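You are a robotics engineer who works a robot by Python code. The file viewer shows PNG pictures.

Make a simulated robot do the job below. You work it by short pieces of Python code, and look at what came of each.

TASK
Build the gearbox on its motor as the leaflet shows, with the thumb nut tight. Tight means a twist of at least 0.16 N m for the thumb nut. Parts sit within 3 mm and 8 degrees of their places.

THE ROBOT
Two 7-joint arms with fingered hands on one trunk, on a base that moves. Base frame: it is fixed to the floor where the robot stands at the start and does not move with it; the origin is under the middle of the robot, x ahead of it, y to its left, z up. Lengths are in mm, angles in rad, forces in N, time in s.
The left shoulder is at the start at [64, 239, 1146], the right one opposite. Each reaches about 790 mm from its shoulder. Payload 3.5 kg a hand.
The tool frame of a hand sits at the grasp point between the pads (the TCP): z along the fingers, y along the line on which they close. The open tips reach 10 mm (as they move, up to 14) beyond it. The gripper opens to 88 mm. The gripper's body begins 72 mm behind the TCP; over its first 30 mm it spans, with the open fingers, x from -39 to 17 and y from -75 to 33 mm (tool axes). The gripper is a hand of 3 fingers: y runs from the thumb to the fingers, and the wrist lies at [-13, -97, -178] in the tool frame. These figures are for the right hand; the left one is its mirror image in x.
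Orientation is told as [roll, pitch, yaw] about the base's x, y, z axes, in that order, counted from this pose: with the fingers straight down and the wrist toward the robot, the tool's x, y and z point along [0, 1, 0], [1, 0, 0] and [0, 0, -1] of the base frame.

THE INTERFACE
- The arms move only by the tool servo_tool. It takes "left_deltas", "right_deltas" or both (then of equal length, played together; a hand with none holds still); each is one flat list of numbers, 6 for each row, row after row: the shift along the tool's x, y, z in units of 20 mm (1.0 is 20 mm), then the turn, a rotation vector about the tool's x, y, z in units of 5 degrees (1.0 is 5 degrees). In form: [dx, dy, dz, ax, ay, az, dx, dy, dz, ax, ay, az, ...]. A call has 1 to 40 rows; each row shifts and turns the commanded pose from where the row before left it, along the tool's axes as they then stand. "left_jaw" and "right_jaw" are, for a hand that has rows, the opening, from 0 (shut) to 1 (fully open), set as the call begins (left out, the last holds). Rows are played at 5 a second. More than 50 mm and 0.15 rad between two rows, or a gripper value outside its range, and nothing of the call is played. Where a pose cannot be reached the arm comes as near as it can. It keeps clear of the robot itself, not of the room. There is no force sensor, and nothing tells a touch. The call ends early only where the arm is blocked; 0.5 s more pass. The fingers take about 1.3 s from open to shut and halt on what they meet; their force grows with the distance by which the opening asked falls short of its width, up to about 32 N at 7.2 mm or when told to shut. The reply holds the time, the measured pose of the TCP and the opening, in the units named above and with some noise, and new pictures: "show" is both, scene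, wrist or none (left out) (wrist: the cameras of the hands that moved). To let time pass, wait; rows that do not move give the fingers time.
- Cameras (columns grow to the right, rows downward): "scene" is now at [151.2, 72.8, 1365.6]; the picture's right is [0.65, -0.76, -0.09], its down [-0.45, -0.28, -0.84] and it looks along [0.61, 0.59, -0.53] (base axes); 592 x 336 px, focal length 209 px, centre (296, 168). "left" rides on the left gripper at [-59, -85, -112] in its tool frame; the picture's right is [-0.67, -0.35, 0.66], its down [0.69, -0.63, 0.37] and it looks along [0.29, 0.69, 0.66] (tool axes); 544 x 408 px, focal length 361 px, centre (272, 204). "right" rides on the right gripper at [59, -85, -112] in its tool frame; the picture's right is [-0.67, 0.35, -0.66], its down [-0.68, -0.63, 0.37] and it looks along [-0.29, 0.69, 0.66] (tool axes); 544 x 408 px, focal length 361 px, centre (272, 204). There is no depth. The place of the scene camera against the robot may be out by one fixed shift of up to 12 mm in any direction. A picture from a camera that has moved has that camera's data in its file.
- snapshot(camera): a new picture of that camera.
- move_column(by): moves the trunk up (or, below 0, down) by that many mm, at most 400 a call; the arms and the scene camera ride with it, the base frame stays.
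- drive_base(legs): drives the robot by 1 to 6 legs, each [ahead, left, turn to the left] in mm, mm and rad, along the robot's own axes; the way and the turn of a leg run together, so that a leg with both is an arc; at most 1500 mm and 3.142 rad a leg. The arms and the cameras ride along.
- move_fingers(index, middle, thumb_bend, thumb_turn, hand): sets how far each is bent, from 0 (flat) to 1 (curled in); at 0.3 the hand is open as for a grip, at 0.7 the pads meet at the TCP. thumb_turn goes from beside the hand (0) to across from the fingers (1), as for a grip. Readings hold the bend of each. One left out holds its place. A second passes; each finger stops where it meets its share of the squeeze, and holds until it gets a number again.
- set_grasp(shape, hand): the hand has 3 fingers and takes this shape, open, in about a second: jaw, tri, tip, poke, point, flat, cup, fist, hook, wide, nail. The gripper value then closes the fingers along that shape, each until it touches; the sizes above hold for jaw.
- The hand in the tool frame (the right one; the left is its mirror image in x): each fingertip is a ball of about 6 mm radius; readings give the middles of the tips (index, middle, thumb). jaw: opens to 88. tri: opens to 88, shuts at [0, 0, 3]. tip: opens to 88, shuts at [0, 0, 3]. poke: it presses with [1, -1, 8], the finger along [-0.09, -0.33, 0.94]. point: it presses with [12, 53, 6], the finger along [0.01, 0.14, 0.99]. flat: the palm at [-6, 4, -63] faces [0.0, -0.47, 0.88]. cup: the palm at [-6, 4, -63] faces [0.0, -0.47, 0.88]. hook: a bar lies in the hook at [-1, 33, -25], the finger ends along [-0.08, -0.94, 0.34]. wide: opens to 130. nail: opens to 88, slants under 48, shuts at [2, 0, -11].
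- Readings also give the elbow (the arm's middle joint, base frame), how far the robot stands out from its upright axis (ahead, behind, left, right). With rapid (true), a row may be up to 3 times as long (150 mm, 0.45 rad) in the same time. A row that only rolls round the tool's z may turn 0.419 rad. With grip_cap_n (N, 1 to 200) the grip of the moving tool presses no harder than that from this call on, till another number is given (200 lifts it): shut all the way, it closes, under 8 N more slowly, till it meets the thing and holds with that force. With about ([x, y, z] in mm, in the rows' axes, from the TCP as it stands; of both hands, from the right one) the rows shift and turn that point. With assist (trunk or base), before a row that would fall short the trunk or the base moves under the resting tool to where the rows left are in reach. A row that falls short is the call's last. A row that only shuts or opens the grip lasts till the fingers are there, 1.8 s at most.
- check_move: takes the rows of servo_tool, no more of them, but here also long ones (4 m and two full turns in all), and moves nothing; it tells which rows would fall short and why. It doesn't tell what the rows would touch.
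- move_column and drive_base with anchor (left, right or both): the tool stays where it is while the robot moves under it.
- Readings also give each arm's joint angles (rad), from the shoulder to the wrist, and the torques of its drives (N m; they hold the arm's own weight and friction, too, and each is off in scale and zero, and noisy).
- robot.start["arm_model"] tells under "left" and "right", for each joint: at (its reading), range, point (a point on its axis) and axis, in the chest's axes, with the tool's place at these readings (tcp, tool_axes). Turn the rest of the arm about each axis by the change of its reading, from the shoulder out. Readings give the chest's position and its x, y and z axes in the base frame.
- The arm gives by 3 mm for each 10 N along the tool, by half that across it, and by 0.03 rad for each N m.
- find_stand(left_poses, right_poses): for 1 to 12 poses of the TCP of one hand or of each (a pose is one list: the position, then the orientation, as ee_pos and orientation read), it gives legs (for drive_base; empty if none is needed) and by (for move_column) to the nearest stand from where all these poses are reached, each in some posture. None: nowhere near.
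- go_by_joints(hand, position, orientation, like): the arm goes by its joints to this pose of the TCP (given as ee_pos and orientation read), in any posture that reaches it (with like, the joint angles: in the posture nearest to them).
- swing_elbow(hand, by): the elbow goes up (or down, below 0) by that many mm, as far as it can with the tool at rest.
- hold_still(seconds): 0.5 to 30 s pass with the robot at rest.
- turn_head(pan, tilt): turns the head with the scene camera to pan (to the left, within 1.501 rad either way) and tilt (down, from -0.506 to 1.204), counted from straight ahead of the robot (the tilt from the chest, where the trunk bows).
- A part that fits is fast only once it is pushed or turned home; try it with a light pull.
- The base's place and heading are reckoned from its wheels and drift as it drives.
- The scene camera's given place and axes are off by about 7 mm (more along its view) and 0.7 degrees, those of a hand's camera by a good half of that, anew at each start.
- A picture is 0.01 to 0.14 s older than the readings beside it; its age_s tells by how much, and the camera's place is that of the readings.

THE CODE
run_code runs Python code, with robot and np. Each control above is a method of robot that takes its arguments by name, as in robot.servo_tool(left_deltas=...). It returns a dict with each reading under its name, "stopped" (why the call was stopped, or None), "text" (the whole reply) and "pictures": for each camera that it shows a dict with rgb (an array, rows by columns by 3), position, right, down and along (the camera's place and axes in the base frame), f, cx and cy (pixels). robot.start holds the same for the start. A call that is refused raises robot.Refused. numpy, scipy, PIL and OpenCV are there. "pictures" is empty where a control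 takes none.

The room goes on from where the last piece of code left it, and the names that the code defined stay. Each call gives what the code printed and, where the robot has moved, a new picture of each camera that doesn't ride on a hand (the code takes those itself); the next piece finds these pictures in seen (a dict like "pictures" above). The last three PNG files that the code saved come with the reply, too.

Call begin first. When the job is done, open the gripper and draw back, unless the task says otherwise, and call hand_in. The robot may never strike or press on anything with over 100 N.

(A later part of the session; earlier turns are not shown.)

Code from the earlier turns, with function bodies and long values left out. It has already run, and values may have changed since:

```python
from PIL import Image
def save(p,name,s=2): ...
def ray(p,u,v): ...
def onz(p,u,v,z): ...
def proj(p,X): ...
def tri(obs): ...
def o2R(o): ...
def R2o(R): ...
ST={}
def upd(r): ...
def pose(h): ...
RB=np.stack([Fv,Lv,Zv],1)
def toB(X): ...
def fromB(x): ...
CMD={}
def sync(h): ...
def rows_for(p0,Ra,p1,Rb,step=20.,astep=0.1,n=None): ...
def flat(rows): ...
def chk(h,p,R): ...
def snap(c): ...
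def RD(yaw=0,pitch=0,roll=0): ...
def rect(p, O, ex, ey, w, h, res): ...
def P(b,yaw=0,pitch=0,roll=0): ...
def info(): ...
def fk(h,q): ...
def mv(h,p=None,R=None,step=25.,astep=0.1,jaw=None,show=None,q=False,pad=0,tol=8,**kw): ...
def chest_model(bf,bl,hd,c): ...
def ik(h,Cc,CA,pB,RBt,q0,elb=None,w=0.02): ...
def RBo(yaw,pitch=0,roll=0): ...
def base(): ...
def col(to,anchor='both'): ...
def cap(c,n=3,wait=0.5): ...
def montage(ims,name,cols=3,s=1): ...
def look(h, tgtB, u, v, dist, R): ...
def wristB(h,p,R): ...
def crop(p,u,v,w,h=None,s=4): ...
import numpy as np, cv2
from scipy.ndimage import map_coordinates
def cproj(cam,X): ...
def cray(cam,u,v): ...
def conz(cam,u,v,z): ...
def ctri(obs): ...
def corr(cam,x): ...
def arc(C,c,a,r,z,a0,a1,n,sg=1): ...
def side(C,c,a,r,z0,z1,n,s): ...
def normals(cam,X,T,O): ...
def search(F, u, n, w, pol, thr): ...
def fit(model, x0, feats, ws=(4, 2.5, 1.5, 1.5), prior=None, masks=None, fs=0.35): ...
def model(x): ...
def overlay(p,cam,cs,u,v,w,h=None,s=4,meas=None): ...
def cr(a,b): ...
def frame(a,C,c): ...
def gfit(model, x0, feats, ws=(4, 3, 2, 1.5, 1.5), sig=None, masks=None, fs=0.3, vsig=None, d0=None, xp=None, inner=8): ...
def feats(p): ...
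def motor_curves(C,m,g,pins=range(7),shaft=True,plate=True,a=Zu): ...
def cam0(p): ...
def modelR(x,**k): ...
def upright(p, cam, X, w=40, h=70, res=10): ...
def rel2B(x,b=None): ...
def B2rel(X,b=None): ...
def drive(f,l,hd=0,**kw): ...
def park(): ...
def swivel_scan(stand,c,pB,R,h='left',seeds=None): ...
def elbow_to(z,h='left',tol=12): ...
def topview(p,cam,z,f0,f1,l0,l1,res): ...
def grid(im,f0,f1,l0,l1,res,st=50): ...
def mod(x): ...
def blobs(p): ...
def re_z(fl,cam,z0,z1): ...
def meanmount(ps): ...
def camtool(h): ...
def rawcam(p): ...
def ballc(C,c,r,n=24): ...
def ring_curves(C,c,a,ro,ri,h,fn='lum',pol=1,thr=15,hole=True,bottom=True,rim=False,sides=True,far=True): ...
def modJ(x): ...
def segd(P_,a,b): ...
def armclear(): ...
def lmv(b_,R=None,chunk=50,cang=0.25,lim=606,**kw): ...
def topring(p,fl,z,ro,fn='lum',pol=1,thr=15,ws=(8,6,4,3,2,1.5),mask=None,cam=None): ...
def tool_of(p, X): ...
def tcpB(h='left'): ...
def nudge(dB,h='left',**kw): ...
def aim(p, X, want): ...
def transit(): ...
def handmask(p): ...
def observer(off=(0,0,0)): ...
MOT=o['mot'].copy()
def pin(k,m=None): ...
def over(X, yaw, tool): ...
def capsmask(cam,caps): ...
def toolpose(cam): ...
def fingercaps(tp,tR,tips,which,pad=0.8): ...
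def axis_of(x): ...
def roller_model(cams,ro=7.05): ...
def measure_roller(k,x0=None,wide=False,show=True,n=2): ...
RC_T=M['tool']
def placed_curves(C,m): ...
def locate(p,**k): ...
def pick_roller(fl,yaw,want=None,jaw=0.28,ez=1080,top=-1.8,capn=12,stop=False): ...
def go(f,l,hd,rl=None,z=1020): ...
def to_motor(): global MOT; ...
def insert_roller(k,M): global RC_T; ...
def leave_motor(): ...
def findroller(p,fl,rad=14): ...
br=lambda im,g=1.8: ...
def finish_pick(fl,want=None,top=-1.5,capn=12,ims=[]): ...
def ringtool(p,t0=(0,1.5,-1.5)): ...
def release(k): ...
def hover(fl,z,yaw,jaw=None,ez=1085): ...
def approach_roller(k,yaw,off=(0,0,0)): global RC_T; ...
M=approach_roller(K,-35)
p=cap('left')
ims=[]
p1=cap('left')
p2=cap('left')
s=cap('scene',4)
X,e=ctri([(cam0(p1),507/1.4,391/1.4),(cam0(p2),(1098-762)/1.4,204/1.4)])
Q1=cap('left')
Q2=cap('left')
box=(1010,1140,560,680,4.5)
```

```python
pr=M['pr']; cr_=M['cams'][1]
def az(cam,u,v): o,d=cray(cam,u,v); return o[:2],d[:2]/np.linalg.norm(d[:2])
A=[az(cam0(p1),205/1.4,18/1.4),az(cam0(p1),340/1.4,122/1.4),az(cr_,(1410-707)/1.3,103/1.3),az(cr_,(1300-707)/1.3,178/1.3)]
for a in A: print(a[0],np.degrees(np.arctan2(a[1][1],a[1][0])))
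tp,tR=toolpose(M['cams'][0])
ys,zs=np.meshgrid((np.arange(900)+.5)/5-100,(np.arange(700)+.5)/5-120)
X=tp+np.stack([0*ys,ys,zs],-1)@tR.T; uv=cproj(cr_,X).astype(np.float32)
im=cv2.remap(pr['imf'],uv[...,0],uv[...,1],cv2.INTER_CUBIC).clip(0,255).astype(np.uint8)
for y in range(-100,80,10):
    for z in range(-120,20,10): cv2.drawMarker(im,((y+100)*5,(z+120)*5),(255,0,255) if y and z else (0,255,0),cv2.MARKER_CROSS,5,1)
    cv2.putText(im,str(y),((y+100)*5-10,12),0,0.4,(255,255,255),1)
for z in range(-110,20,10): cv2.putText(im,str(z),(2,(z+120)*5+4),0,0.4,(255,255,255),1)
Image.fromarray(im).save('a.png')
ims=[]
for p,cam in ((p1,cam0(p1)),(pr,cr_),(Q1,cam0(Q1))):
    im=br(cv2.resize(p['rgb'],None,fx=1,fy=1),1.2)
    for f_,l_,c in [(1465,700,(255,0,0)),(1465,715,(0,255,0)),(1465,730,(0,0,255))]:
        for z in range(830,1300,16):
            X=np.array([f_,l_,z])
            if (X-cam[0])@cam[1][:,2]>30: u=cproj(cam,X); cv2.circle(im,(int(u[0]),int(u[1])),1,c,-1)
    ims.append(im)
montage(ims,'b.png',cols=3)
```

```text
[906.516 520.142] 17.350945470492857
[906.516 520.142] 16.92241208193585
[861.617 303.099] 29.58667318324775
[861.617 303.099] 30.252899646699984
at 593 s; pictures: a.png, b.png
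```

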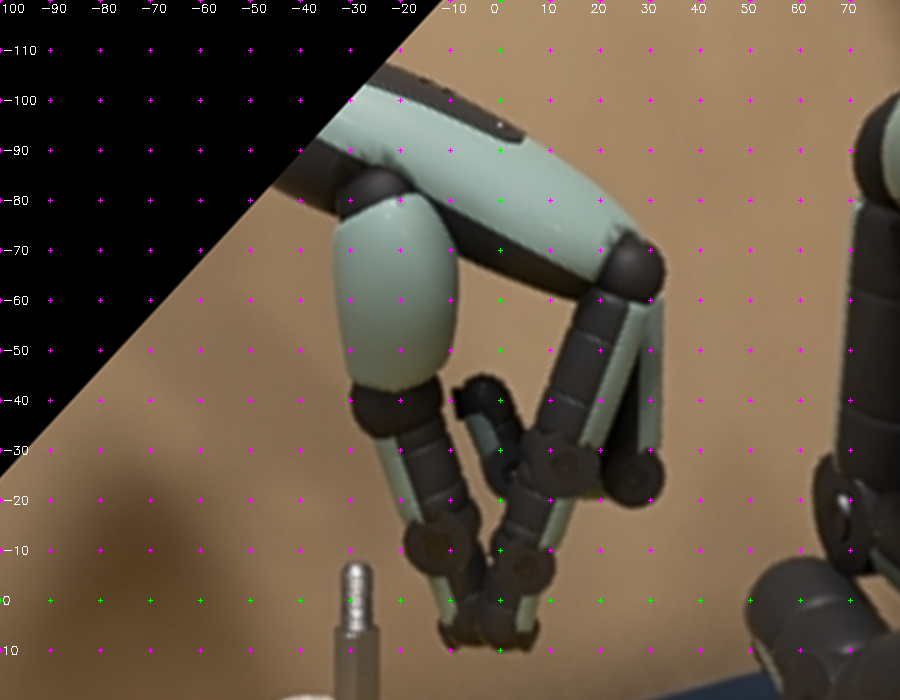

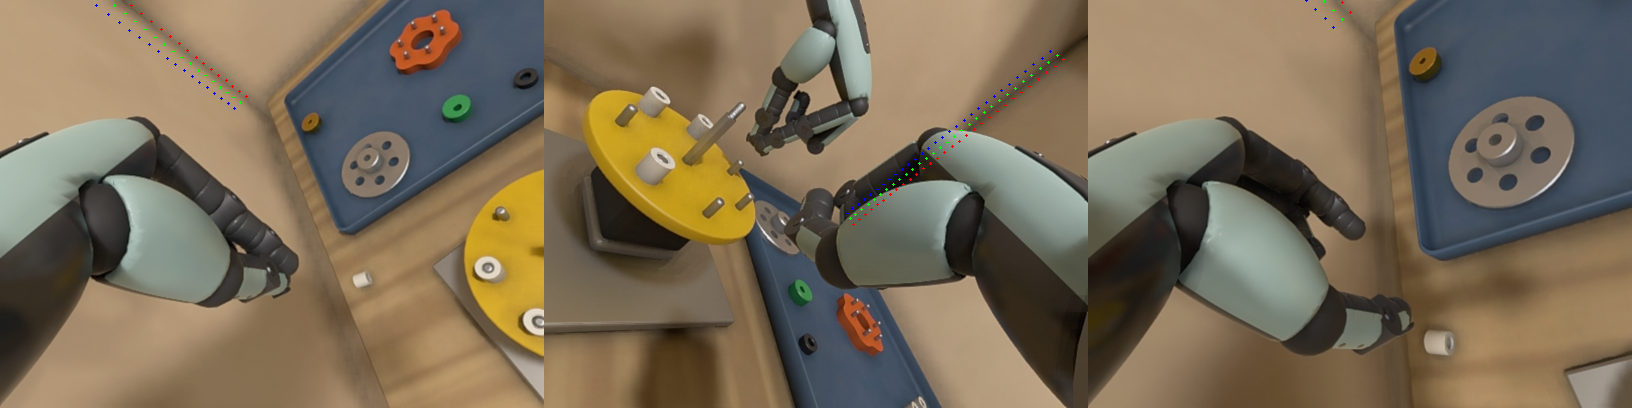

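```python
def lying_curves(C,x,zc):
    t=np.radians(x[2]); a=np.array([np.cos(t),np.sin(t),0]); c=np.array([x[0],x[1],zc])
    if (C-c)@a<0: a=-a
    c=c-a*6.85
    return [(arc(C,c,a,6.95,13.6,95,265,16),'B',1,10),(arc(C,c,a,6.95,0.1,-80,80,16),'B',1,10)]+[(side(C,c,a,7.05,1.5,12.2,8,s),'B',1,10) for s in(1,-1)]+[(arc(C,c,a,3.6,13.6,0,340,14),'lum',-1,15)]
def findlying(ps,x0,zs=0,rad=8,mask=True):
    cams=[cam0(p) for p in ps]; x0=np.array(x0,float)
    if rad:
        p=ps[-1];cam=cams[-1]; sil=[c[0] for c in lying_curves(cam[0],x0,x0[3])[:4]]; X=np.vstack([c[0] for c in sil]); n=np.vstack([normals(cam,*c)[1] for c in sil])
        g=np.arange(-rad,rad+.1,0.5); d=np.stack(np.meshgrid(g,g,[0.],indexing='ij'),-1).reshape(-1,1,3)
        U=cproj(cam,X[None]+d); Rr=cv2.GaussianBlur(feats(p)['B'],(0,0),0.7); S=lambda Q:map_coordinates(Rr,[Q[...,1],Q[...,0]],order=1,mode='nearest')
        sc=np.clip(S(U-1.5*n)-S(U+1.5*n),-20,35).mean(1); x0[:2]+=d[sc.argmax(),0,:2]
    m=lambda x:[(c,lying_curves(c[0],x,x[3])) for c in cams]
    o=gfit(m,x0,[feats(p) for p in ps],ws=(3,2,2,1.5),sig=[5,5,10,zs],vsig=(0.35,0.001) if len(ps)>1 else None)
    o['ims']=[]
    for p,(c,cs),d in zip(ps,m(o['x']),o['D']):
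        c=corr(c,d); u,v=cproj(c,o['x'][[0,1,3]]); o['ims'].append(br(overlay(p,c,cs,u,v,100,100,4),1.3))
    o['X']=o['x'][[0,1,3]]; return o
lmv((1060,600,1000),RD(35),q=True)
drive(500,55,0,anchor='left')
lmv((1061,610,990),RD(79),q=True); elbow_to(1110)
lmv((1040,632,905),RD(79)); Q1=cap('left')
lmv((1061,636,875),RD(79),jaw=0.33); Q2=cap('left'); print(armclear(),ST['left_joint angles'])
o=findlying([Q1,Q2],(1061,643,79,827.5),rad=12); print(o['x'],o['q']); montage(o['ims']+[Q2['rgb']],'a.png',cols=3)
```

```text
base [500.865  53.054  -0.01 ] []
elbow [ 747.  550. 1104.] q [1.588, 1.595, -1.037, 1.401, 1.854, -2.196, 2.246]
left B [1039.8  629.7  904.7] err [-0.2 -2.3 -0.3] rot [ 0.2 -0.1 -0.1] w 33.2 elb [ 721.  569. 1093.]
left B [1061.5  634.   874.5] err [ 0.5 -2.  -0.5] rot [ 0.1  0.  -0.1] w 26.3 elb [ 742.  563. 1074.]
121.04950772838994 [1.326, 1.593, -1.075, 1.424, 1.634, -1.803, 2.166]
[1063.662  640.935   77.787  827.5  ] [(61, 0.11), (61, 0.1)]
at 608 s; pictures: scene, a.png
```

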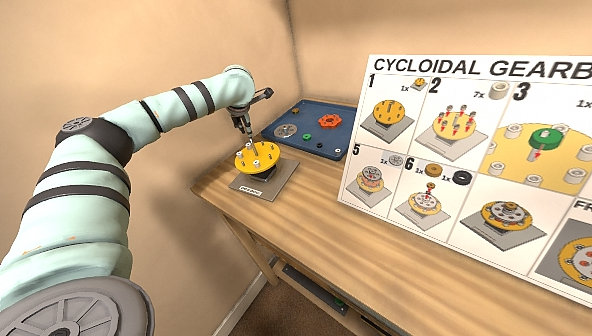

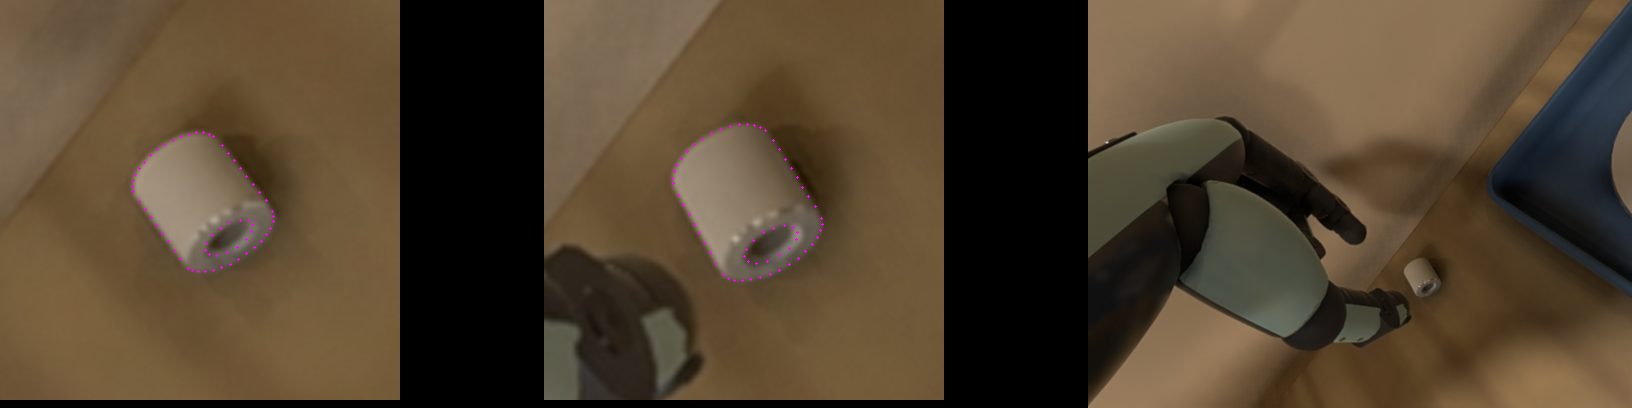

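```python
oo=findlying([p1,p2],(1061,643.5,78,826.5),zs=5,rad=0); print(oo['x'],oo['sd'],oo['q'])
lmv((1075,630,875),RD(45)); Q3=cap('left')
lmv((1062,639,852),RD(78),step=10); Q4=cap('left')
o=findlying([Q1,Q2,Q3,Q4],o['x'],zs=3,rad=0); print(o['x'],o['sd'],o['q'],tool_of(Q4,o['X']))
montage(o['ims'],'a.png',cols=4,s=0.8)
```

```text
[1063.322  645.392   73.834  823.562] [1.149 0.818 1.667 1.794] [(60, 0.29), (61, 0.35)]
left B [1075.   630.3  875.8] err [-0.   0.3  0.8] rot [ 0.4 -0.1  0. ] w 29.5 elb [ 710.  570. 1086.]
left B [1062.7  637.6  851.1] err [ 0.7 -1.4 -0.9] rot [-0.1  0.1 -0.1] w 29.5 elb [ 740.  560. 1066.]
[1063.576  640.991   77.561  827.087] [0.21  0.351 0.496 0.481] [(61, 0.13), (61, 0.12), (36, 0.14), (56, 0.16)] [ 0.437  3.244 24.267]
at 614 s; pictures: scene, a.png
```

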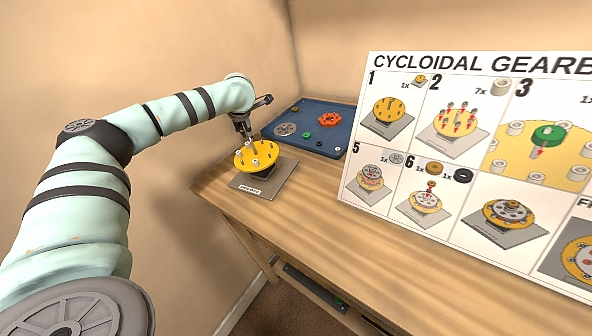

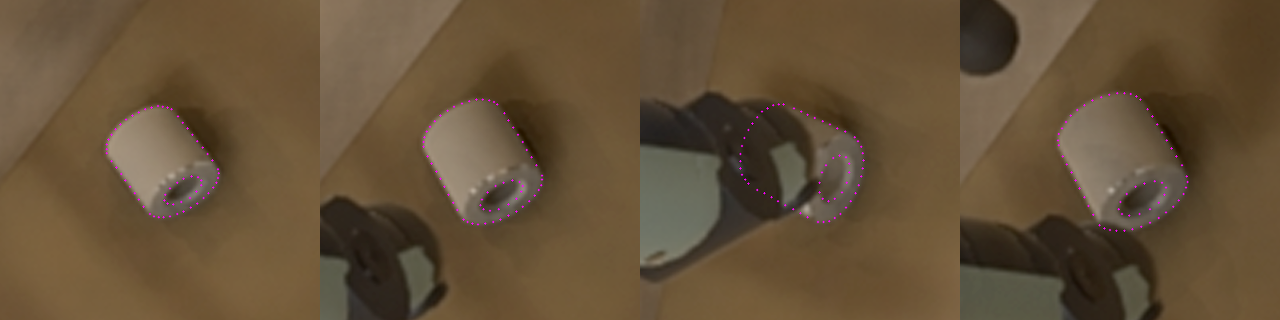

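```python
xl=o['x'].copy(); want=np.array([0.1,0.3])
d,t=aim(Q4,o['X'],want); nudge(d+[0,0,-(t[2]-15)],step=3,q=True)
for zt in (3.8,3.8,3.8):
    p=cap('left',2); o=findlying([p],xl,rad=3); d,t=aim(p,o['X'],want); print(o['x'].round(1),o['q'],t.round(1))
    if abs(t[2]-zt)<0.8 and abs(t[0]-want[0])<0.8 and abs(t[1])<2: break
    nudge(0.8*d+[0,0,-(t[2]-zt)*0.95],step=3,q=True)
montage(o['ims'],'a.png')
```

```text
[1062.9  640.9   78.1  827.1] [(53, 0.11)] [-1.  -0.1 16.5]
[1063.7  639.7   77.3  827.1] [(55, 0.12)] [-1.   0.4  2.8]
[1064.2  640.3   77.7  827.1] [(58, 0.14)] [0.5 0.2 3.8]
at 618 s; pictures: scene, a.png
```

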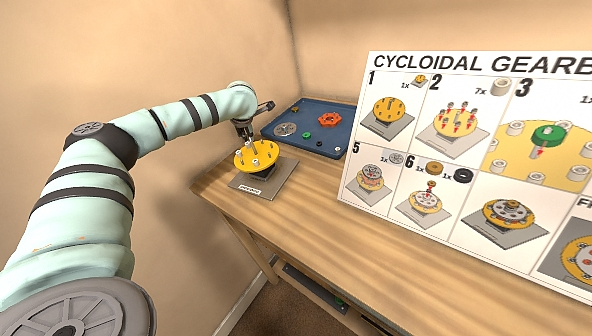

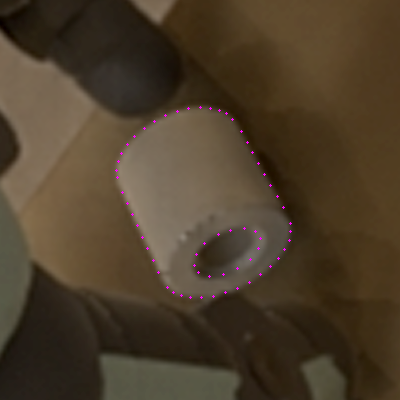

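```python
mv('left',jaw=0.0,grip_cap_n=5,pad=3); pa=cap('left',2); print(ST['left_fingertips'])
nudge([0,-5,8],step=4); pb=cap('left',2,wait=2); print(ST['left_fingertips'])
montage([br(crop(p,280,270,100,100,4),1.3) for p in(pa,pb)],'a.png')
```

```text
left B [1065.   639.7  830.1] err [ 1.  -1.7 -1.6] rot [-0.1  0.1 -0.1] w 7.2 elb [ 742.  560. 1059.]
[[-1.2, 8.9, 4.5], [6.9, -3.4, -47.2], [0.4, -10.6, 2.7]]
left B [1063.3  636.2  838.9] err [-0.7 -0.1 -0.8] rot [ 0.   0.1 -0.1] w 7.1 elb [ 744.  563. 1060.]
[[-1.1, 9.6, 2.5], [7.4, -2.8, -44.8], [-0.7, -10.6, 1.3]]
at 623 s; pictures: scene, a.png
```

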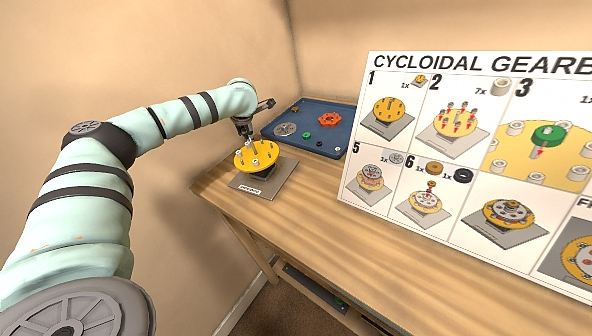

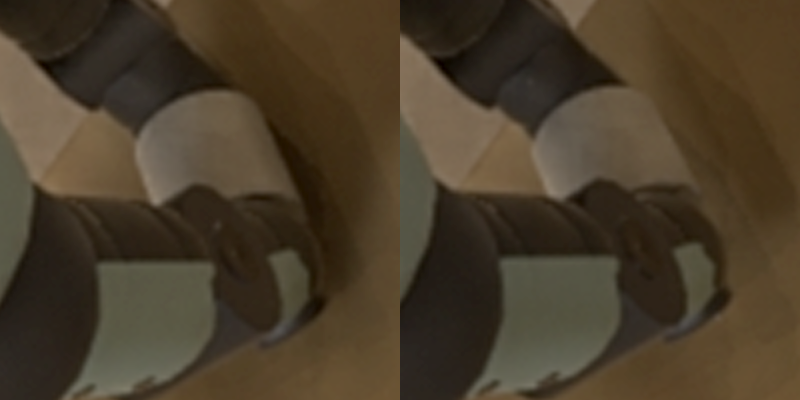

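```python
lmv((1065,625,880),step=8,q=True); lmv((1160,575,885),step=12,q=True); elbow_to(1100)
drive(545,110,-10,anchor='left'); print(ST['left_gripper_width'],toB(ST['left_elbow']),armclear())
lmv((1240,545,880),step=12); elbow_to(1085); p=cap('left',2); box=(1150,1390,400,650,2.4)
montage([p['rgb'],grid(topview(p,cam0(p),830,*box),*box)],'a.png',cols=2)
```

```text
elbow [ 838.  487. 1098.] q [1.831, 1.243, -1.688, 1.009, 1.766, -1.663, 2.087]
base [542.084 108.584  -0.172] []
8.5 [ 854.416  566.028 1123.3  ] 148.36391277893767
left B [1238.3  544.9  879.2] err [-1.7 -0.1 -0.8] rot [-0.1  0.1  0. ] w 8.5 elb [ 923.  513. 1103.]
elbow [ 923.  520. 1091.] q [1.695, 1.381, -1.487, 1.185, 1.761, -1.869, 2.34]
at 635 s; pictures: scene, a.png
```

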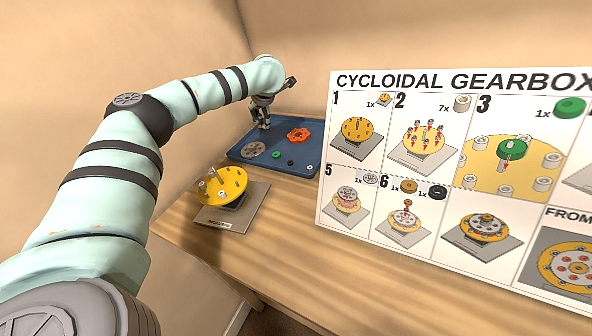

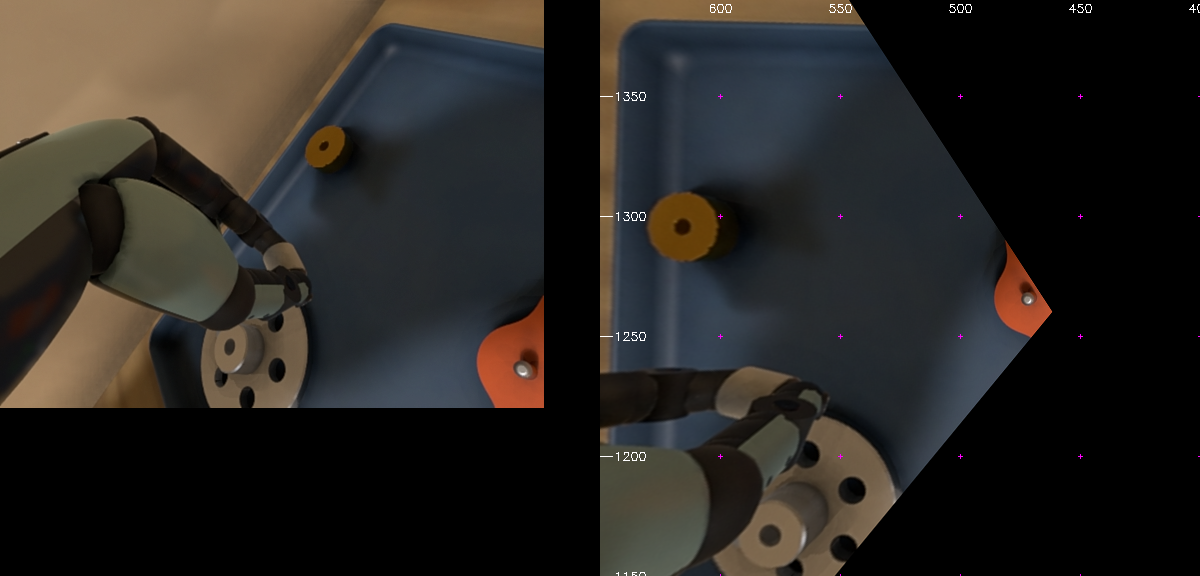

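```python
lmv((1268,545,860),step=10,q=True); lmv((1268,545,834.6),step=4); elbow_to(1080)
mv('left',jaw=0.2,pad=2,q=True); mv('left',jaw=0.33,pad=3,q=True); p=cap('left',2)
o=findlying([p],(1268,545,78,830.5),rad=4); print(o['x'],o['q']); ims=o['ims']
nudge([0,0,50],step=6,q=True)
p=cap('left',2); o=findlying([p],o['x'],rad=6); print(o['x'],o['q']); ims+=o['ims']; xl=o['x'].copy()
ya=xl[2]-90
lmv((xl[0],xl[1],900),RD(ya),q=True); elbow_to(1110)
lmv((xl[0],xl[1],880),RD(ya,0,35)); elbow_to(1100); print(armclear(),ST['left_joint angles'])
p=cap('left',2); o=findlying([p],xl,rad=6); print(o['x'],o['q']); ims+=o['ims']
montage(ims,'a.png',cols=3,s=0.9)
```

```text
left B [1266.   545.5  834.8] err [-2.   0.5  0.2] rot [-0.   0.   0.1] w 10.8 elb [ 948.  492. 1062.]
elbow [ 948.  485. 1077.] q [1.731, 1.241, -1.695, 0.974, 1.765, -1.648, 2.225]
[1267.081  546.149   77.242  830.5  ] [(55, 0.14)]
[1266.829  546.099   77.86   830.5  ] [(61, 0.24)]
elbow [ 887.  546. 1111.] q [1.784, 1.543, -1.723, 1.026, 2.388, -0.942, -0.058]
left B [1267.   547.1  880.8] err [0.2 1.  0.8] rot [-0.1 -0.2 -0.1] w 27.3 elb [ 883.  546. 1128.]
elbow [ 880.  555. 1104.] q [1.754, 1.583, -1.676, 1.468, 1.267, -0.967, 0.649]
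131.50851252329622 [1.754, 1.583, -1.676, 1.468, 1.267, -0.967, 0.649]
[1267.459  546.264   78.005  830.5  ] [(58, 0.15)]
at 658 s; pictures: scene, a.png
```

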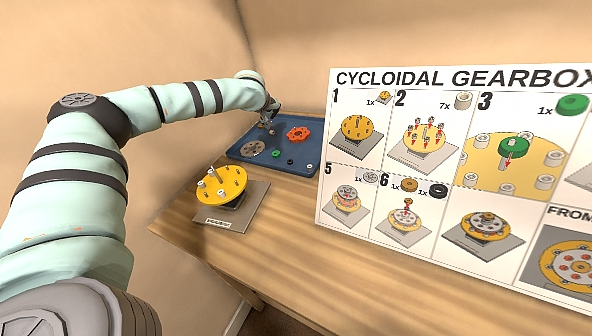

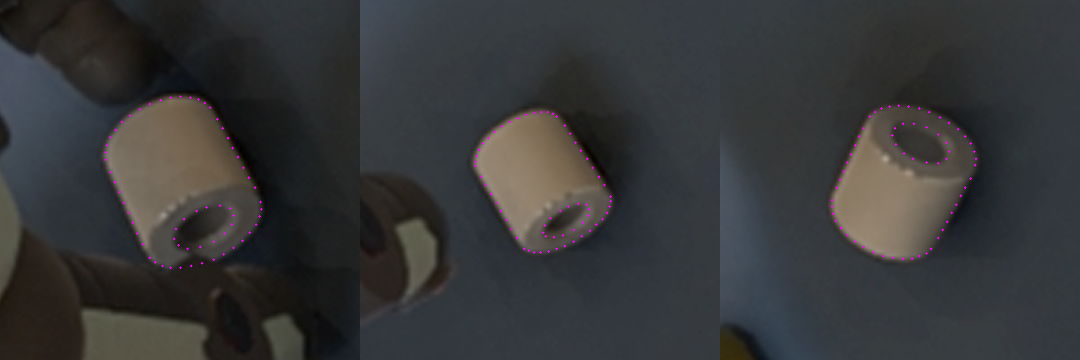

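```python
def aim3(p,X,want):
    t=tool_of(p,X); return RB.T@CMD['left'][1]@(t-np.array(want)),t
Rk=RB.T@CMD['left'][1]; axl=np.array([np.cos(np.radians(xl[2])),np.sin(np.radians(xl[2])),0])
want=np.array([0.1,-0.3,2.8])+Rk.T@(0.8*axl+[0,0,-0.4]); print(want)
d,t=aim3(p,o['X'],want); nudge(d+[0,0,16],step=5,q=True)
for h_ in (7,0,0,0):
    p=cap('left',2); o=findlying([p],xl,rad=3); d,t=aim3(p,o['X'],want); print(o['x'].round(1),o['q'],t.round(1),d.round(1))
    if h_==0 and abs(d[2])<0.6 and np.hypot(d[0],d[1])<1.2: break
    nudge(0.85*d*[1,1,0]+[0,0,0.95*(d[2]+h_)],step=3,q=True)
print(armclear(),ST['left_fingertips']); montage(o['ims']+[p['rgb']],'a.png')
```

```text
[ 0.528 -0.3    3.585]
[1267.   546.4   77.5  830.5] [(49, 0.14)] [-9.7 -1.3 18.6] [ -0.9   0.4 -18.2]
[1266.4  545.5   78.7  830.5] [(39, 0.14)] [-4.7 -0.7  8. ] [-0.7 -1.6 -6.6]
[1267.4  547.5   77.3  830.5] [(40, 0.21)] [0.6 0.1 5.6] [ 0.7  1.1 -1.6]
[1266.   546.1   78.4  830.5] [(41, 0.13)] [ 0.1 -1.2  3.7] [-0.9 -0.1 -0.3]
102.23450022321887 [[0.0, 20.1, 2.7], [7.2, -2.8, -39.7], [0.7, -21.6, 2.3]]
at 665 s; pictures: scene, a.png
```

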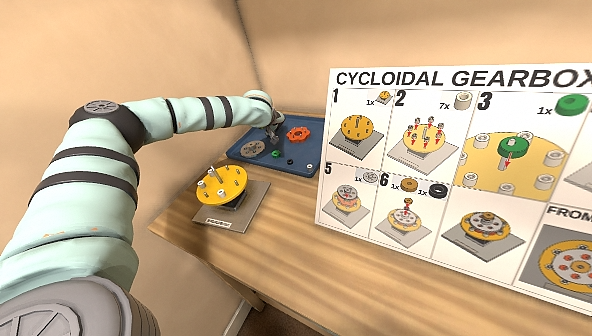

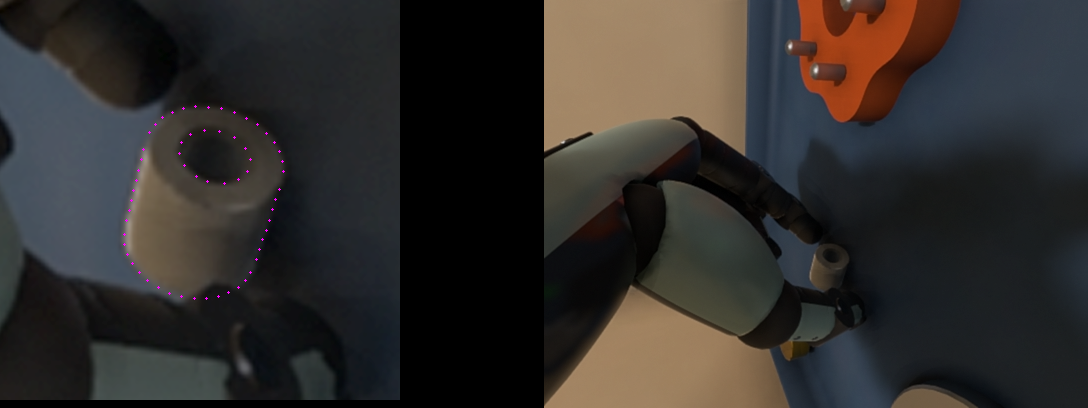

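```python
mv('left',jaw=0.0,grip_cap_n=5,pad=3); pa=cap('left',2); print(ST['left_fingertips'])
nudge([0,0,18],step=4); pb=cap('left',2,wait=1.5); print(ST['left_fingertips'])
def fit_in_hand(p,c,a):
    ct=camtool('left'); a=np.array(a,float); e1=np.cross(a,[0,1,0]); e1/=np.linalg.norm(e1); e2=np.cross(a,e1)
    def m(x):
        ax=a+e1*x[3]/100+e2*x[4]/100; ax/=np.linalg.norm(ax); cc=x[:3]-ax*6.85; C=ct[0]
        return [(ct,[(arc(C,cc,ax,7.0,13.7,95,265,16),'rgb',0,10),(arc(C,cc,ax,7.0,13.7,-75,75,14),'rgb',0,10),(arc(C,cc,ax,6.9,0.1,-80,80,16),'rgb',0,10)]+[(side(C,cc,ax,7.05,1.5,12.2,8,s),'rgb',0,10) for s in(1,-1)])]
    mk=capsmask(ct,fingercaps(np.zeros(3),np.eye(3),ST['left_fingertips'],[2],1.0))
    o=gfit(m,np.r_[c,0,0],[feats(p)],ws=(4,3,2,1.5),sig=[2,1,2,12,12],masks=[mk]); x=o['x']; ax=a+e1*x[3]/100+e2*x[4]/100; ax/=np.linalg.norm(ax)
    print('in hand',x[:3].round(1),ax.round(3),o['q']); return x[:3],ax,br(overlay(p,ct,m(x)[0][1],280,270,100,100,4),1.3)
c_,a_,im=fit_in_hand(pb,want,Rk.T@(-axl)); print(Rk.T@(-axl))
montage([br(crop(pa,280,270,100,100,4),1.3),im],'a.png')
chk('left',fromB([1305,516,850]),RD(25,0,-50)); print(wristB('left',fromB([1305,516,835]),RD(25,0,-50)))
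```

```text
left B [1267.6  543.7  834.9] err [0.6 0.5 4.1] rot [ 0.1 -0.1 -0.1] w 3.1 elb [ 891.  550. 1088.]
[[-1.6, 9.2, 4.0], [6.8, -2.9, -44.2], [0.3, -12.9, 2.7]]
left B [1268.3  544.1  850.7] err [1.3 0.9 1.9] rot [-0.   0.  -0.1] w 5.3 elb [ 886.  554. 1092.]
[[-0.2, 8.7, 4.8], [6.6, -3.4, -45.8], [0.3, -12.9, 2.7]]
in hand [ 0.4 -0.9  5.1] [-0.817  0.021 -0.576] [(39, 0.19)]
[-0.821  0.    -0.571]
every row is in reach
left fingertips at the last pose, as now bent (base frame): [[1378.0, 312.0, 849.0], [1355.0, 349.0, 876.0], [1357.0, 306.0, 849.0]]
[1155.93   606.16   939.458]
at 670 s; pictures: scene, a.png
```

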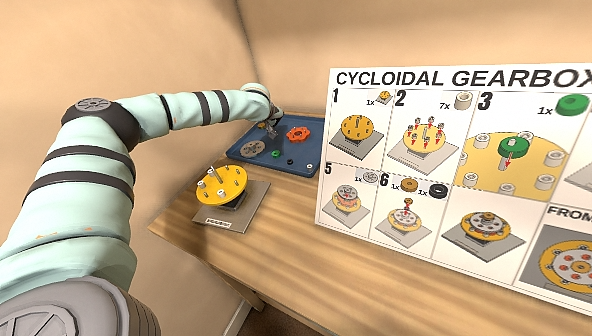

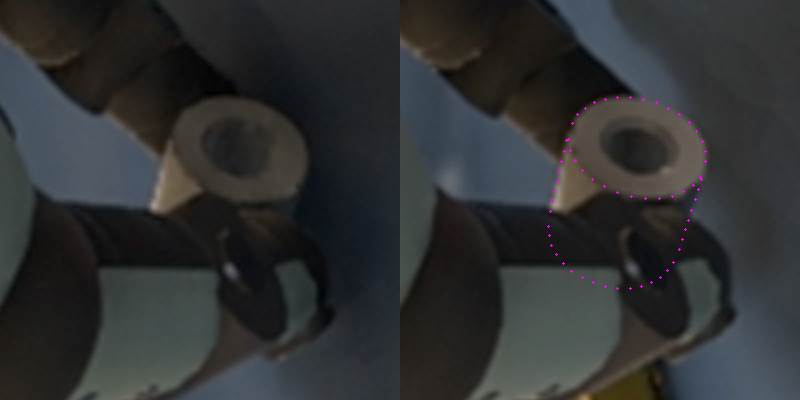

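```python
lmv((1290,525,848),RD(10,0,0),astep=0.08); print(ST['left_gripper_width'],armclear())
lmv((1305,516,848),RD(25,0,-50),astep=0.08); print(ST['left_gripper_width'],armclear(),ST['left_joint angles'])
p=cap('left',2); c_,a_,im=fit_in_hand(p,c_,a_)
tp,tR=toolpose(cam0(p)); print('centre',tp+tR@c_,'axis',tR@a_); montage([im,p['rgb']],'a.png')
```

```text
left B [1289.7  525.2  849.7] err [-0.3  0.2  1.7] rot [ 0.4 -0.  -0.5] w 5.3 elb [ 905.  536. 1082.]
5.3 123.94080360081769
left B [1305.1  516.6  848.7] err [0.1 0.6 0.7] rot [ 0.3 -0.4 -0.5] w 5.3 elb [ 875.  569. 1009.]
5.3 98.53646981083038 [1.026, 1.433, -0.904, 0.988, 2.578, -0.576, 0.311]
in hand [ 0.  -1.2  5.2] [-0.814 -0.004 -0.581] [(37, 0.13)]
centre [1305.741  513.599  845.306] axis [ 0.024 -0.078  0.997]
at 677 s; pictures: scene, a.png
```

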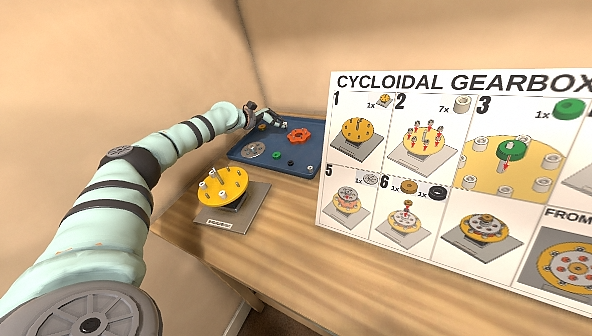

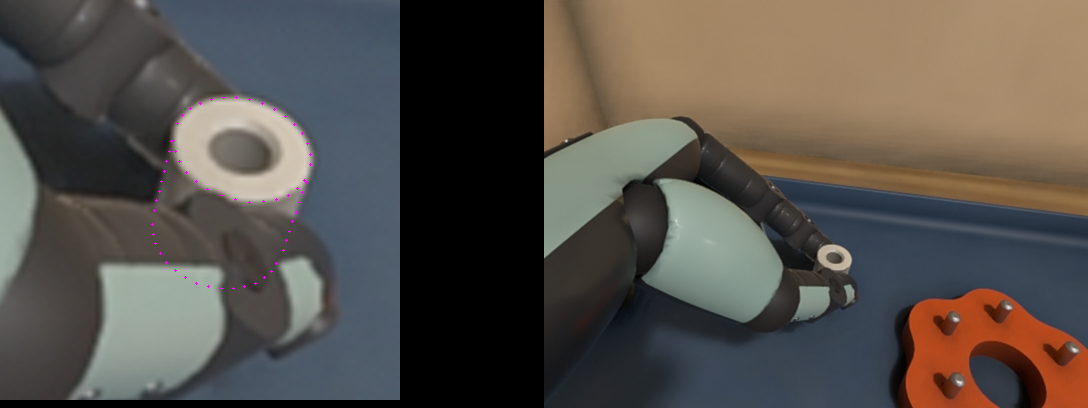

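```python
elbow_to(1025)
nudge([0,0,-13.9],step=3); print(armclear())
mv('left',jaw=0.2,pad=2,q=True); mv('left',jaw=0.35,pad=3,q=True); p=cap('left',2)
o=findroller(p,(1305.7,513.6),6); print(o['x'],o['cc'],o['q'])
nudge([0,8,40],step=5,q=True); lmv((1305,514,900),RD(10))
p2=cap('left',2); o2=findroller(p2,o['x'][:2],6); print(o2['x'],o2['cc'],o2['q'])
montage([o['im'],o2['im']],'a.png')
```

```text
elbow [ 877.  567. 1020.] q [1.103, 1.457, -1.059, 0.993, 2.721, -0.539, 0.22]
left B [1305.4  517.5  834.2] err [-0.2  1.3 -1.1] rot [0.1 0.1 0. ] w 5.3 elb [ 877.  565. 1008.]
93.43379137949967
[1305.235  514.388    7.037] 0.8235813 [(60, 0.08)]
left B [1304.5  513.7  900.6] err [-0.5 -0.3  0.6] rot [0.5 0.3 0.1] w 30.6 elb [ 919.  527. 1070.]
[1305.735  515.168    7.145] 0.97498524 [(68, 0.12)]
at 691 s; pictures: scene, a.png
```

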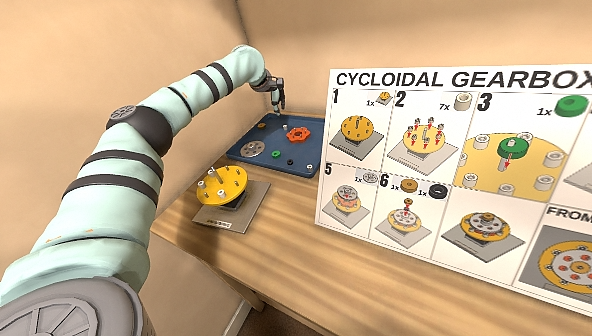

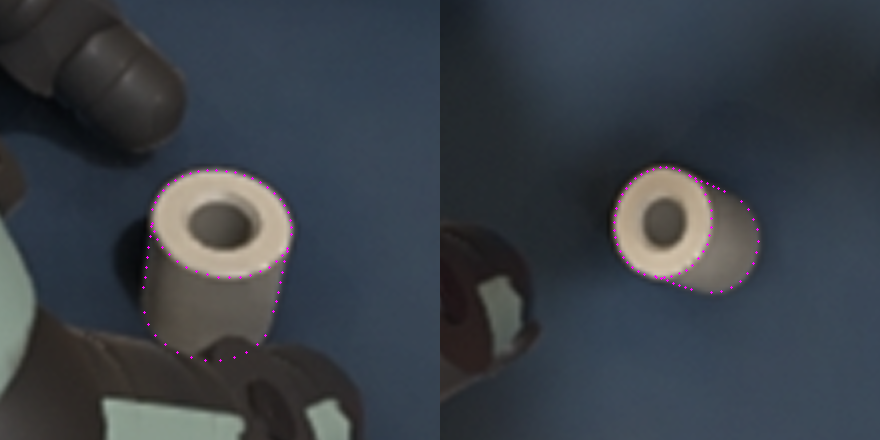

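```python
GRIP=np.array([0.1,-0.3])
def inhand(n=2,wait=0.5,c=None):
    p=cap('left',n,wait=wait); c_,a_,im=fit_in_hand(p,np.array([0,0,5.3]) if c is None else c,[0,0,-1.]); return c_,a_,im
def fit_in_hand(p,c,a,zs=0.4):
    ct=camtool('left'); a=np.array(a,float); e1=np.cross(a,[0,1,0]); e1/=np.linalg.norm(e1); e2=np.cross(a,e1)
    def m(x):
        ax=a+e1*x[3]/100+e2*x[4]/100; ax/=np.linalg.norm(ax); cc=x[:3]-ax*6.85; C=ct[0]
        return [(ct,[(arc(C,cc,ax,7.05,13.7,95,265,16),'rgb',0,10),(arc(C,cc,ax,7.05,13.7,-75,75,14),'rgb',0,10),(arc(C,cc,ax,6.9,0.1,-80,80,16),'rgb',0,10)]+[(side(C,cc,ax,7.05,1.5,12.2,8,s),'rgb',0,10) for s in(1,-1)])]
    mk=capsmask(ct,fingercaps(np.zeros(3),np.eye(3),ST['left_fingertips'],[2],1.0))
    sil=[cu[0] for i,cu in enumerate(m(np.r_[c,0,0])[0][1]) if i!=1]; X=np.vstack([q[0] for q in sil]); n=np.vstack([normals(ct,*q)[1] for q in sil])
    g=np.arange(-5,5.1,0.5); d=np.stack(np.meshgrid(g,g,[0.],indexing='ij'),-1).reshape(-1,1,3); U=cproj(ct,X[None]+d)
    Rr=cv2.GaussianBlur(p['imf'].min(2).astype(np.float32)*.5+p['imf'][...,0]*.5,(0,0),0.7); S=lambda Q,I=Rr:map_coordinates(I,[Q[...,1],Q[...,0]],order=1,mode='nearest')
    sc=(np.clip(S(U-1.5*n)-S(U+1.5*n),-15,35)*(1-S(U,mk.astype(np.float32)))).sum(1); c=c+d[sc.argmax(),0]
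    o=gfit(m,np.r_[c,0,0],[feats(p)],ws=(2,2,1.5),sig=[2,2,zs,6,6],masks=[mk]); x=o['x']; ax=a+e1*x[3]/100+e2*x[4]/100; ax/=np.linalg.norm(ax)
    print('in hand',x[:3].round(1),ax.round(3),o['q'],ST['left_fingertips'][0],ST['left_fingertips'][2]); return x[:3],ax,br(overlay(p,ct,m(x)[0][1],280,270,100,100,4),1.3)
pick_roller(o2['x'][:2],5,ez=1075,jaw=0.3,top=-1.5,capn=5)
c_,a_,im=inhand(); montage([im],'b.png')
```

```text
left B [1307.   514.6  868.3] err [ 1.  -0.5  0.3] rot [0.2 0.1 0.1] w 26.3 elb [ 917.  531. 1055.]
elbow [ 918.  528. 1068.] q [1.538, 1.382, -1.319, 1.002, 1.84, -1.004, 0.565]
clear 122 [1.538, 1.382, -1.319, 1.002, 1.84, -1.004, 0.565]
[1305.07  514.79    7.07] [(64, 0.15)] [-0.8 -0.9 16.5]
[1305.76  515.39    7.12] [(63, 0.18)] [-0.1 -0.1 12.9]
down [1305.93  515.31    7.17] [ 0.2  0.3 -1.4] [[-0.2, 17.9, 2.9], [8.4, -3.9, -40.1], [-0.4, -19.8, 2.9]]
[[-1.3, 10.6, 2.9], [7.7, -1.7, -47.9], [0.3, -11.6, 2.2]]
left B [1305.4  515.9  854.8] err [-1.9  2.3 -0.2] rot [-0.1 -0.   0.1] w 9.4 elb [ 917.  530. 1064.]
[[-1.3, 10.6, 2.9], [7.7, -1.7, -47.9], [0.3, -11.6, 2.2]]
in hand [-0.2  1.   5.2] [ 0.007  0.011 -1.   ] [(36, 0.14)] [-1.3, 10.6, 2.9] [0.3, -11.6, 2.2]
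at 703 s; pictures: scene, a.png, b.png
```

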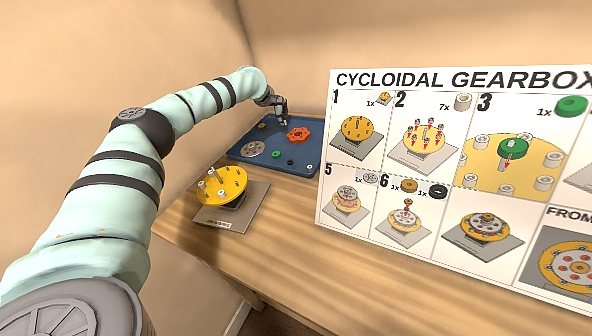

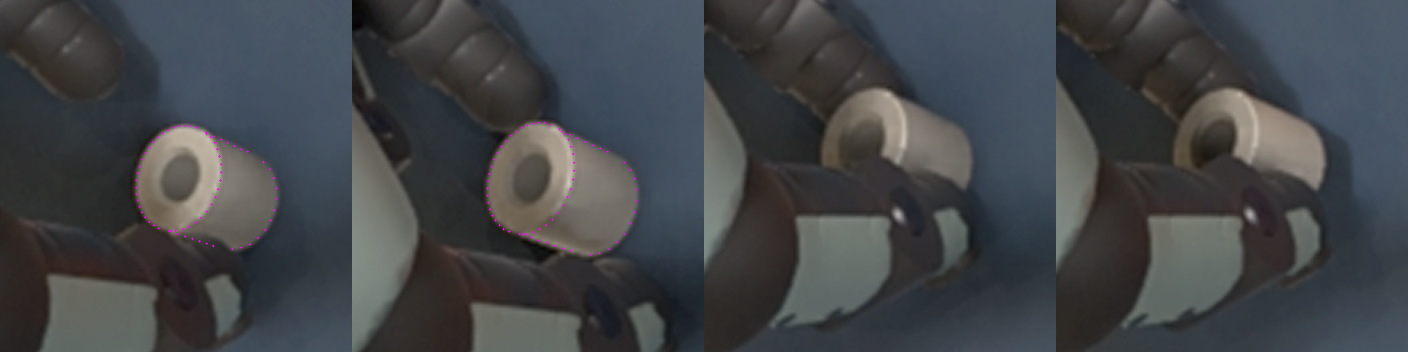

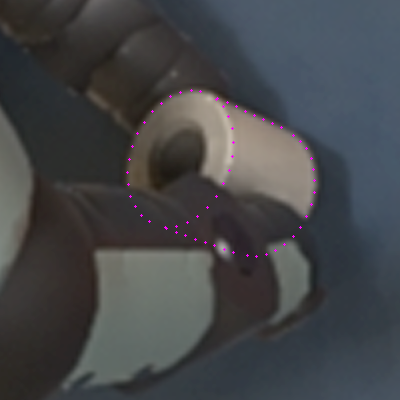

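```python
def held(c0,lim=1.6):
    c,a,im=inhand(c=c0)
    if abs(c[0])>lim or ST['left_gripper_width']<4: montage([im],'a.png'); raise RuntimeError('grip changed')
    return c
def carry_to_motor(c_,check=held):
    global MOT
    b=tcpB(); lmv(np.r_[b[:2],max(b[2],875)],step=10,q=True)
    if base()[0]>500:
        lmv((1195,480,885),RD(0),step=12,astep=0.06,q=True); elbow_to(1115); c_=check(c_)
        drive(495,60,0,anchor='left'); c_=check(c_)
    lmv((1135,480,900),RD(0),step=12,astep=0.06,q=True); lmv((1110,480,975),step=12,q=True)
    drive(458,38,15,anchor='left'); c_=check(c_)
    lmv((MOT[0]-30,MOT[1]+20,1000),RD(-10),step=12,astep=0.06,q=True); elbow_to(1065,tol=25)
    p=cap('left',2); o=locate(p); print('motor',o['mot'],o['q']); assert o['q'][0][0]>120 and o['q'][0][1]<0.25
    MOT=o['mot'].copy(); return check(c_)
c_=carry_to_motor(c_)
RB_T=np.r_[c_[:2],12]; K=0; M=approach_roller(K,-35)
```

```text
q2 [1.567, 1.794, -1.393, 1.709, 1.716, -0.956, 0.852]
in hand [-0.3  1.   5.1] [ 0.006  0.011 -1.   ] [(34, 0.13)] [-1.3, 10.6, 2.9] [0.1, -10.2, 2.5]
base [496.483  63.103  -0.001] []
in hand [-0.3  1.   5. ] [ 0.006  0.013 -1.   ] [(34, 0.1)] [-1.3, 10.6, 2.9] [0.1, -10.2, 2.5]
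base [458.288  34.548   0.271] []
in hand [-0.3  1.   5. ] [ 0.005  0.022 -1.   ] [(34, 0.14)] [-1.3, 10.6, 2.9] [0.1, -10.2, 2.5]
elbow [ 588.  587. 1064.] q [1.339, 1.456, -0.559, 1.637, 2.077, -1.588, 0.567]
motor [974.382 494.013 893.898  20.836] [(229, 0.17)]
in hand [-0.4  1.   4.9] [ 0.001  0.022 -1.   ] [(34, 0.13)] [-1.3, 10.6, 2.9] [0.1, -10.2, 2.5]
right B [979.1 379.7 943.2] err [-0.3  0.7  1.3] rot [-0.4 -0.1 -0. ] w 0.0 elb [ 919.  -55. 1087.]
left B [1015.6  507.9  931. ] err [ 0.5 -2.7  0.1] rot [ 0.3 -0.  -0.1] w 9.3 elb [ 669.  551. 1015.]
bottom-pin [ 1.04 -1.45 23.97] tilt [ 0.5 -0.9] h 13.8 sd [0.15 0.07 0.12 1.56 1.45 0.13] [(33, 0.12), (30, 0.13)] [(154, 0.12)] [(212, 0.15)] tool [-0.08  1.63  5.54]
bottom-pin [ 1.   -1.43 24.  ] tilt [ 0.6 -1. ] h 13.79 sd [0.16 0.07 0.12 1.54 1.46 0.13] [(33, 0.12), (30, 0.1)] [(153, 0.13)] [(212, 0.14)] tool [-0.08  1.61  5.52]
at 739 s; pictures: scene, a.png
```

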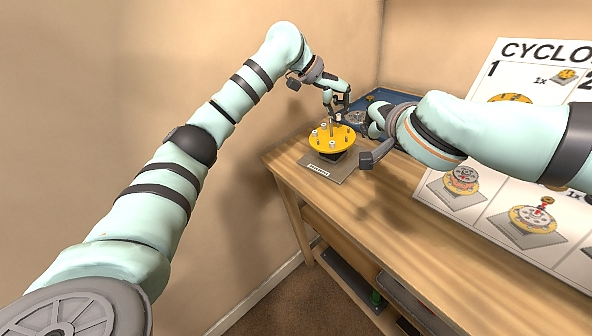

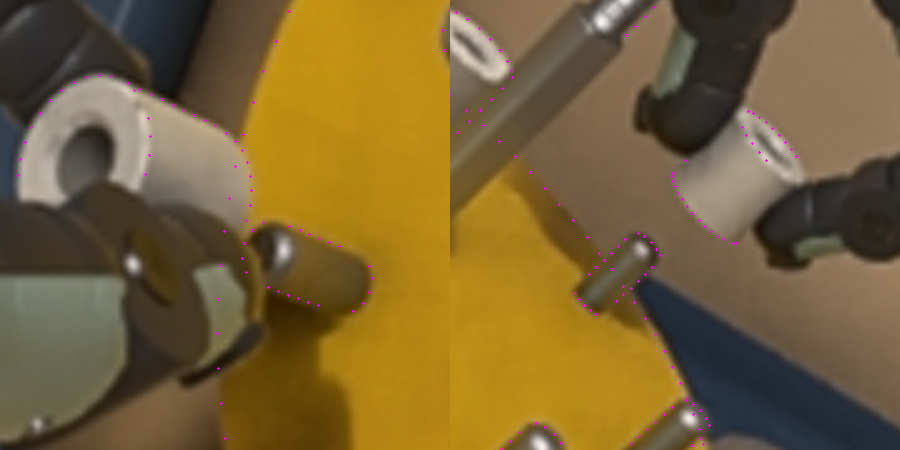

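```python
import io,contextlib
def insert_roller(k,M):
    global RC_T
    t0=M['tool'][0].copy()
    def meas():
        global RC_T
        with contextlib.redirect_stdout(io.StringIO()): m=measure_roller(k)
        RC_T=m['tool']; print(' e',m['e'].round(2),'tilt',np.degrees(m['a'][:2]).round(1),'tool',m['tool'][0].round(1)); return m
    for i in range(9):
        e=M['e']
        if np.hypot(*e[:2])<0.5 and e[2]<15.8: break
        g=0.9 if i==0 else 0.6
        nudge([-g*e[0],-g*e[1],0.9*(15.0-e[2])],step=3,q=True); M=meas()
    e=M['e']; assert np.hypot(*e[:2])<0.9
    for zt in (12,9,5,0.7):
        e=M['e']; off=RB.T@CMD['left'][1]@(M['tool'][0]-t0)
        nudge([-0.4*e[0]+0.6*off[0],-0.4*e[1]+0.6*off[1],zt-e[2]],step=2,q=True); M=meas()
        if M['e'][2]>zt+1.8 or np.linalg.norm(M['tool'][0]-t0)>(1.5 if zt>8 else 2.5) or np.hypot(*M['e'][:2])>1.3:
            montage(M['ims'],'a.png',cols=2); print('CHECK'); return M
    release(k)
M=insert_roller(K,M)
```

```text
e [-0.29  0.37 16.35] tilt [ 0.5 -0.9] tool [-0.   1.7  5.6]
 e [-0.63  0.27 15.36] tilt [ 0.7 -1.1] tool [-0.1  1.6  5.5]
 e [-0.63  0.25 15.34] tilt [ 0.8 -1.1] tool [-0.1  1.6  5.5]
 e [ 0.54  0.56 14.41] tilt [ 0.7 -0.9] tool [0.1 1.3 5.4]
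 e [-0.37 -0.42 15.43] tilt [ 0.9 -0.9] tool [0.1 1.2 5.4]
 e [-0.08  0.63 14.69] tilt [ 0.8 -0.9] tool [0.2 1.3 5.5]
 e [-0.19  0.72 14.73] tilt [ 1. -1.] tool [0.1 1.3 5.5]
 e [ 0.15 -0.59 15.75] tilt [ 1.  -0.8] tool [-0.4  1.3  5.5]
 e [-0.88 -0.21 14.71] tilt [ 1.2 -0.6] tool [-0.4  1.2  5.5]
Traceback (most recent call last):
  File "code100", line 22, in <module>
    M=insert_roller(K,M)
  File "code100", line 15, in insert_roller
    e=M['e']; assert np.hypot(*e[:2])<0.9
                     ^^^^^^^^^^^^^^^^^^^^
AssertionError
at 748 s; pictures: scene
```

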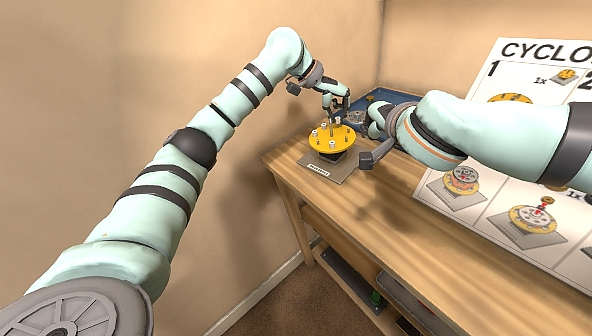

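```python
def insert_roller(k,M):
    global RC_T
    t0=M['tool'][0].copy()
    def meas():
        global RC_T
        with contextlib.redirect_stdout(io.StringIO()): m=measure_roller(k)
        RC_T=m['tool']; print(' e',m['e'].round(2),'tilt',np.degrees(m['a'][:2]).round(1),'tool',m['tool'][0].round(1)); return m
    for i in range(9):
        e=M['e']
        if np.hypot(*e[:2])<0.75 and e[2]<16.2: break
        g=0.9 if np.hypot(*e[:2])>1.3 else 0.5
        nudge([-g*e[0],-g*e[1],0.9*(15.0-e[2])],step=3,q=True); M=meas()
    e=M['e']; assert np.hypot(*e[:2])<1.0
    for zt in (12,9,5,0.7):
        e=M['e']; off=RB.T@CMD['left'][1]@(M['tool'][0]-t0)
        nudge([-0.4*e[0]+0.6*off[0],-0.4*e[1]+0.6*off[1],zt-e[2]],step=2,q=True); M=meas()
        if M['e'][2]>zt+1.8 or np.linalg.norm(M['tool'][0]-t0)>(1.6 if zt>8 else 2.5) or np.hypot(*M['e'][:2])>1.4:
            montage(M['ims'],'a.png',cols=2); print('CHECK'); return M
    release(k)
M=measure_roller(K); M=insert_roller(K,M)
```

```text
bottom-pin [-0.6  -0.07 14.68] tilt [ 0.8 -0.7] h 13.85 sd [0.14 0.07 0.12 1.34 1.35 0.13] [(33, 0.12), (34, 0.15)] [(151, 0.14)] [(200, 0.14)] tool [-0.18  1.33  5.49]
 e [ 0.33  0.05 11.95] tilt [ 0.5 -0.7] tool [-0.1  1.4  5.6]
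 e [0.18 0.24 8.94] tilt [1.9 0.2] tool [-0.3  1.3  5.5]
 e [-0.01  0.08  5.31] tilt [ 0.9 -1. ] tool [-0.1  1.3  5.5]
 e [-0.13  0.15  0.28] tilt [ 1.1 -0.7] tool [-0.2  1.2  5.3]
placed [4, 1, 2, 0]
at 757 s; pictures: scene, a.png
```

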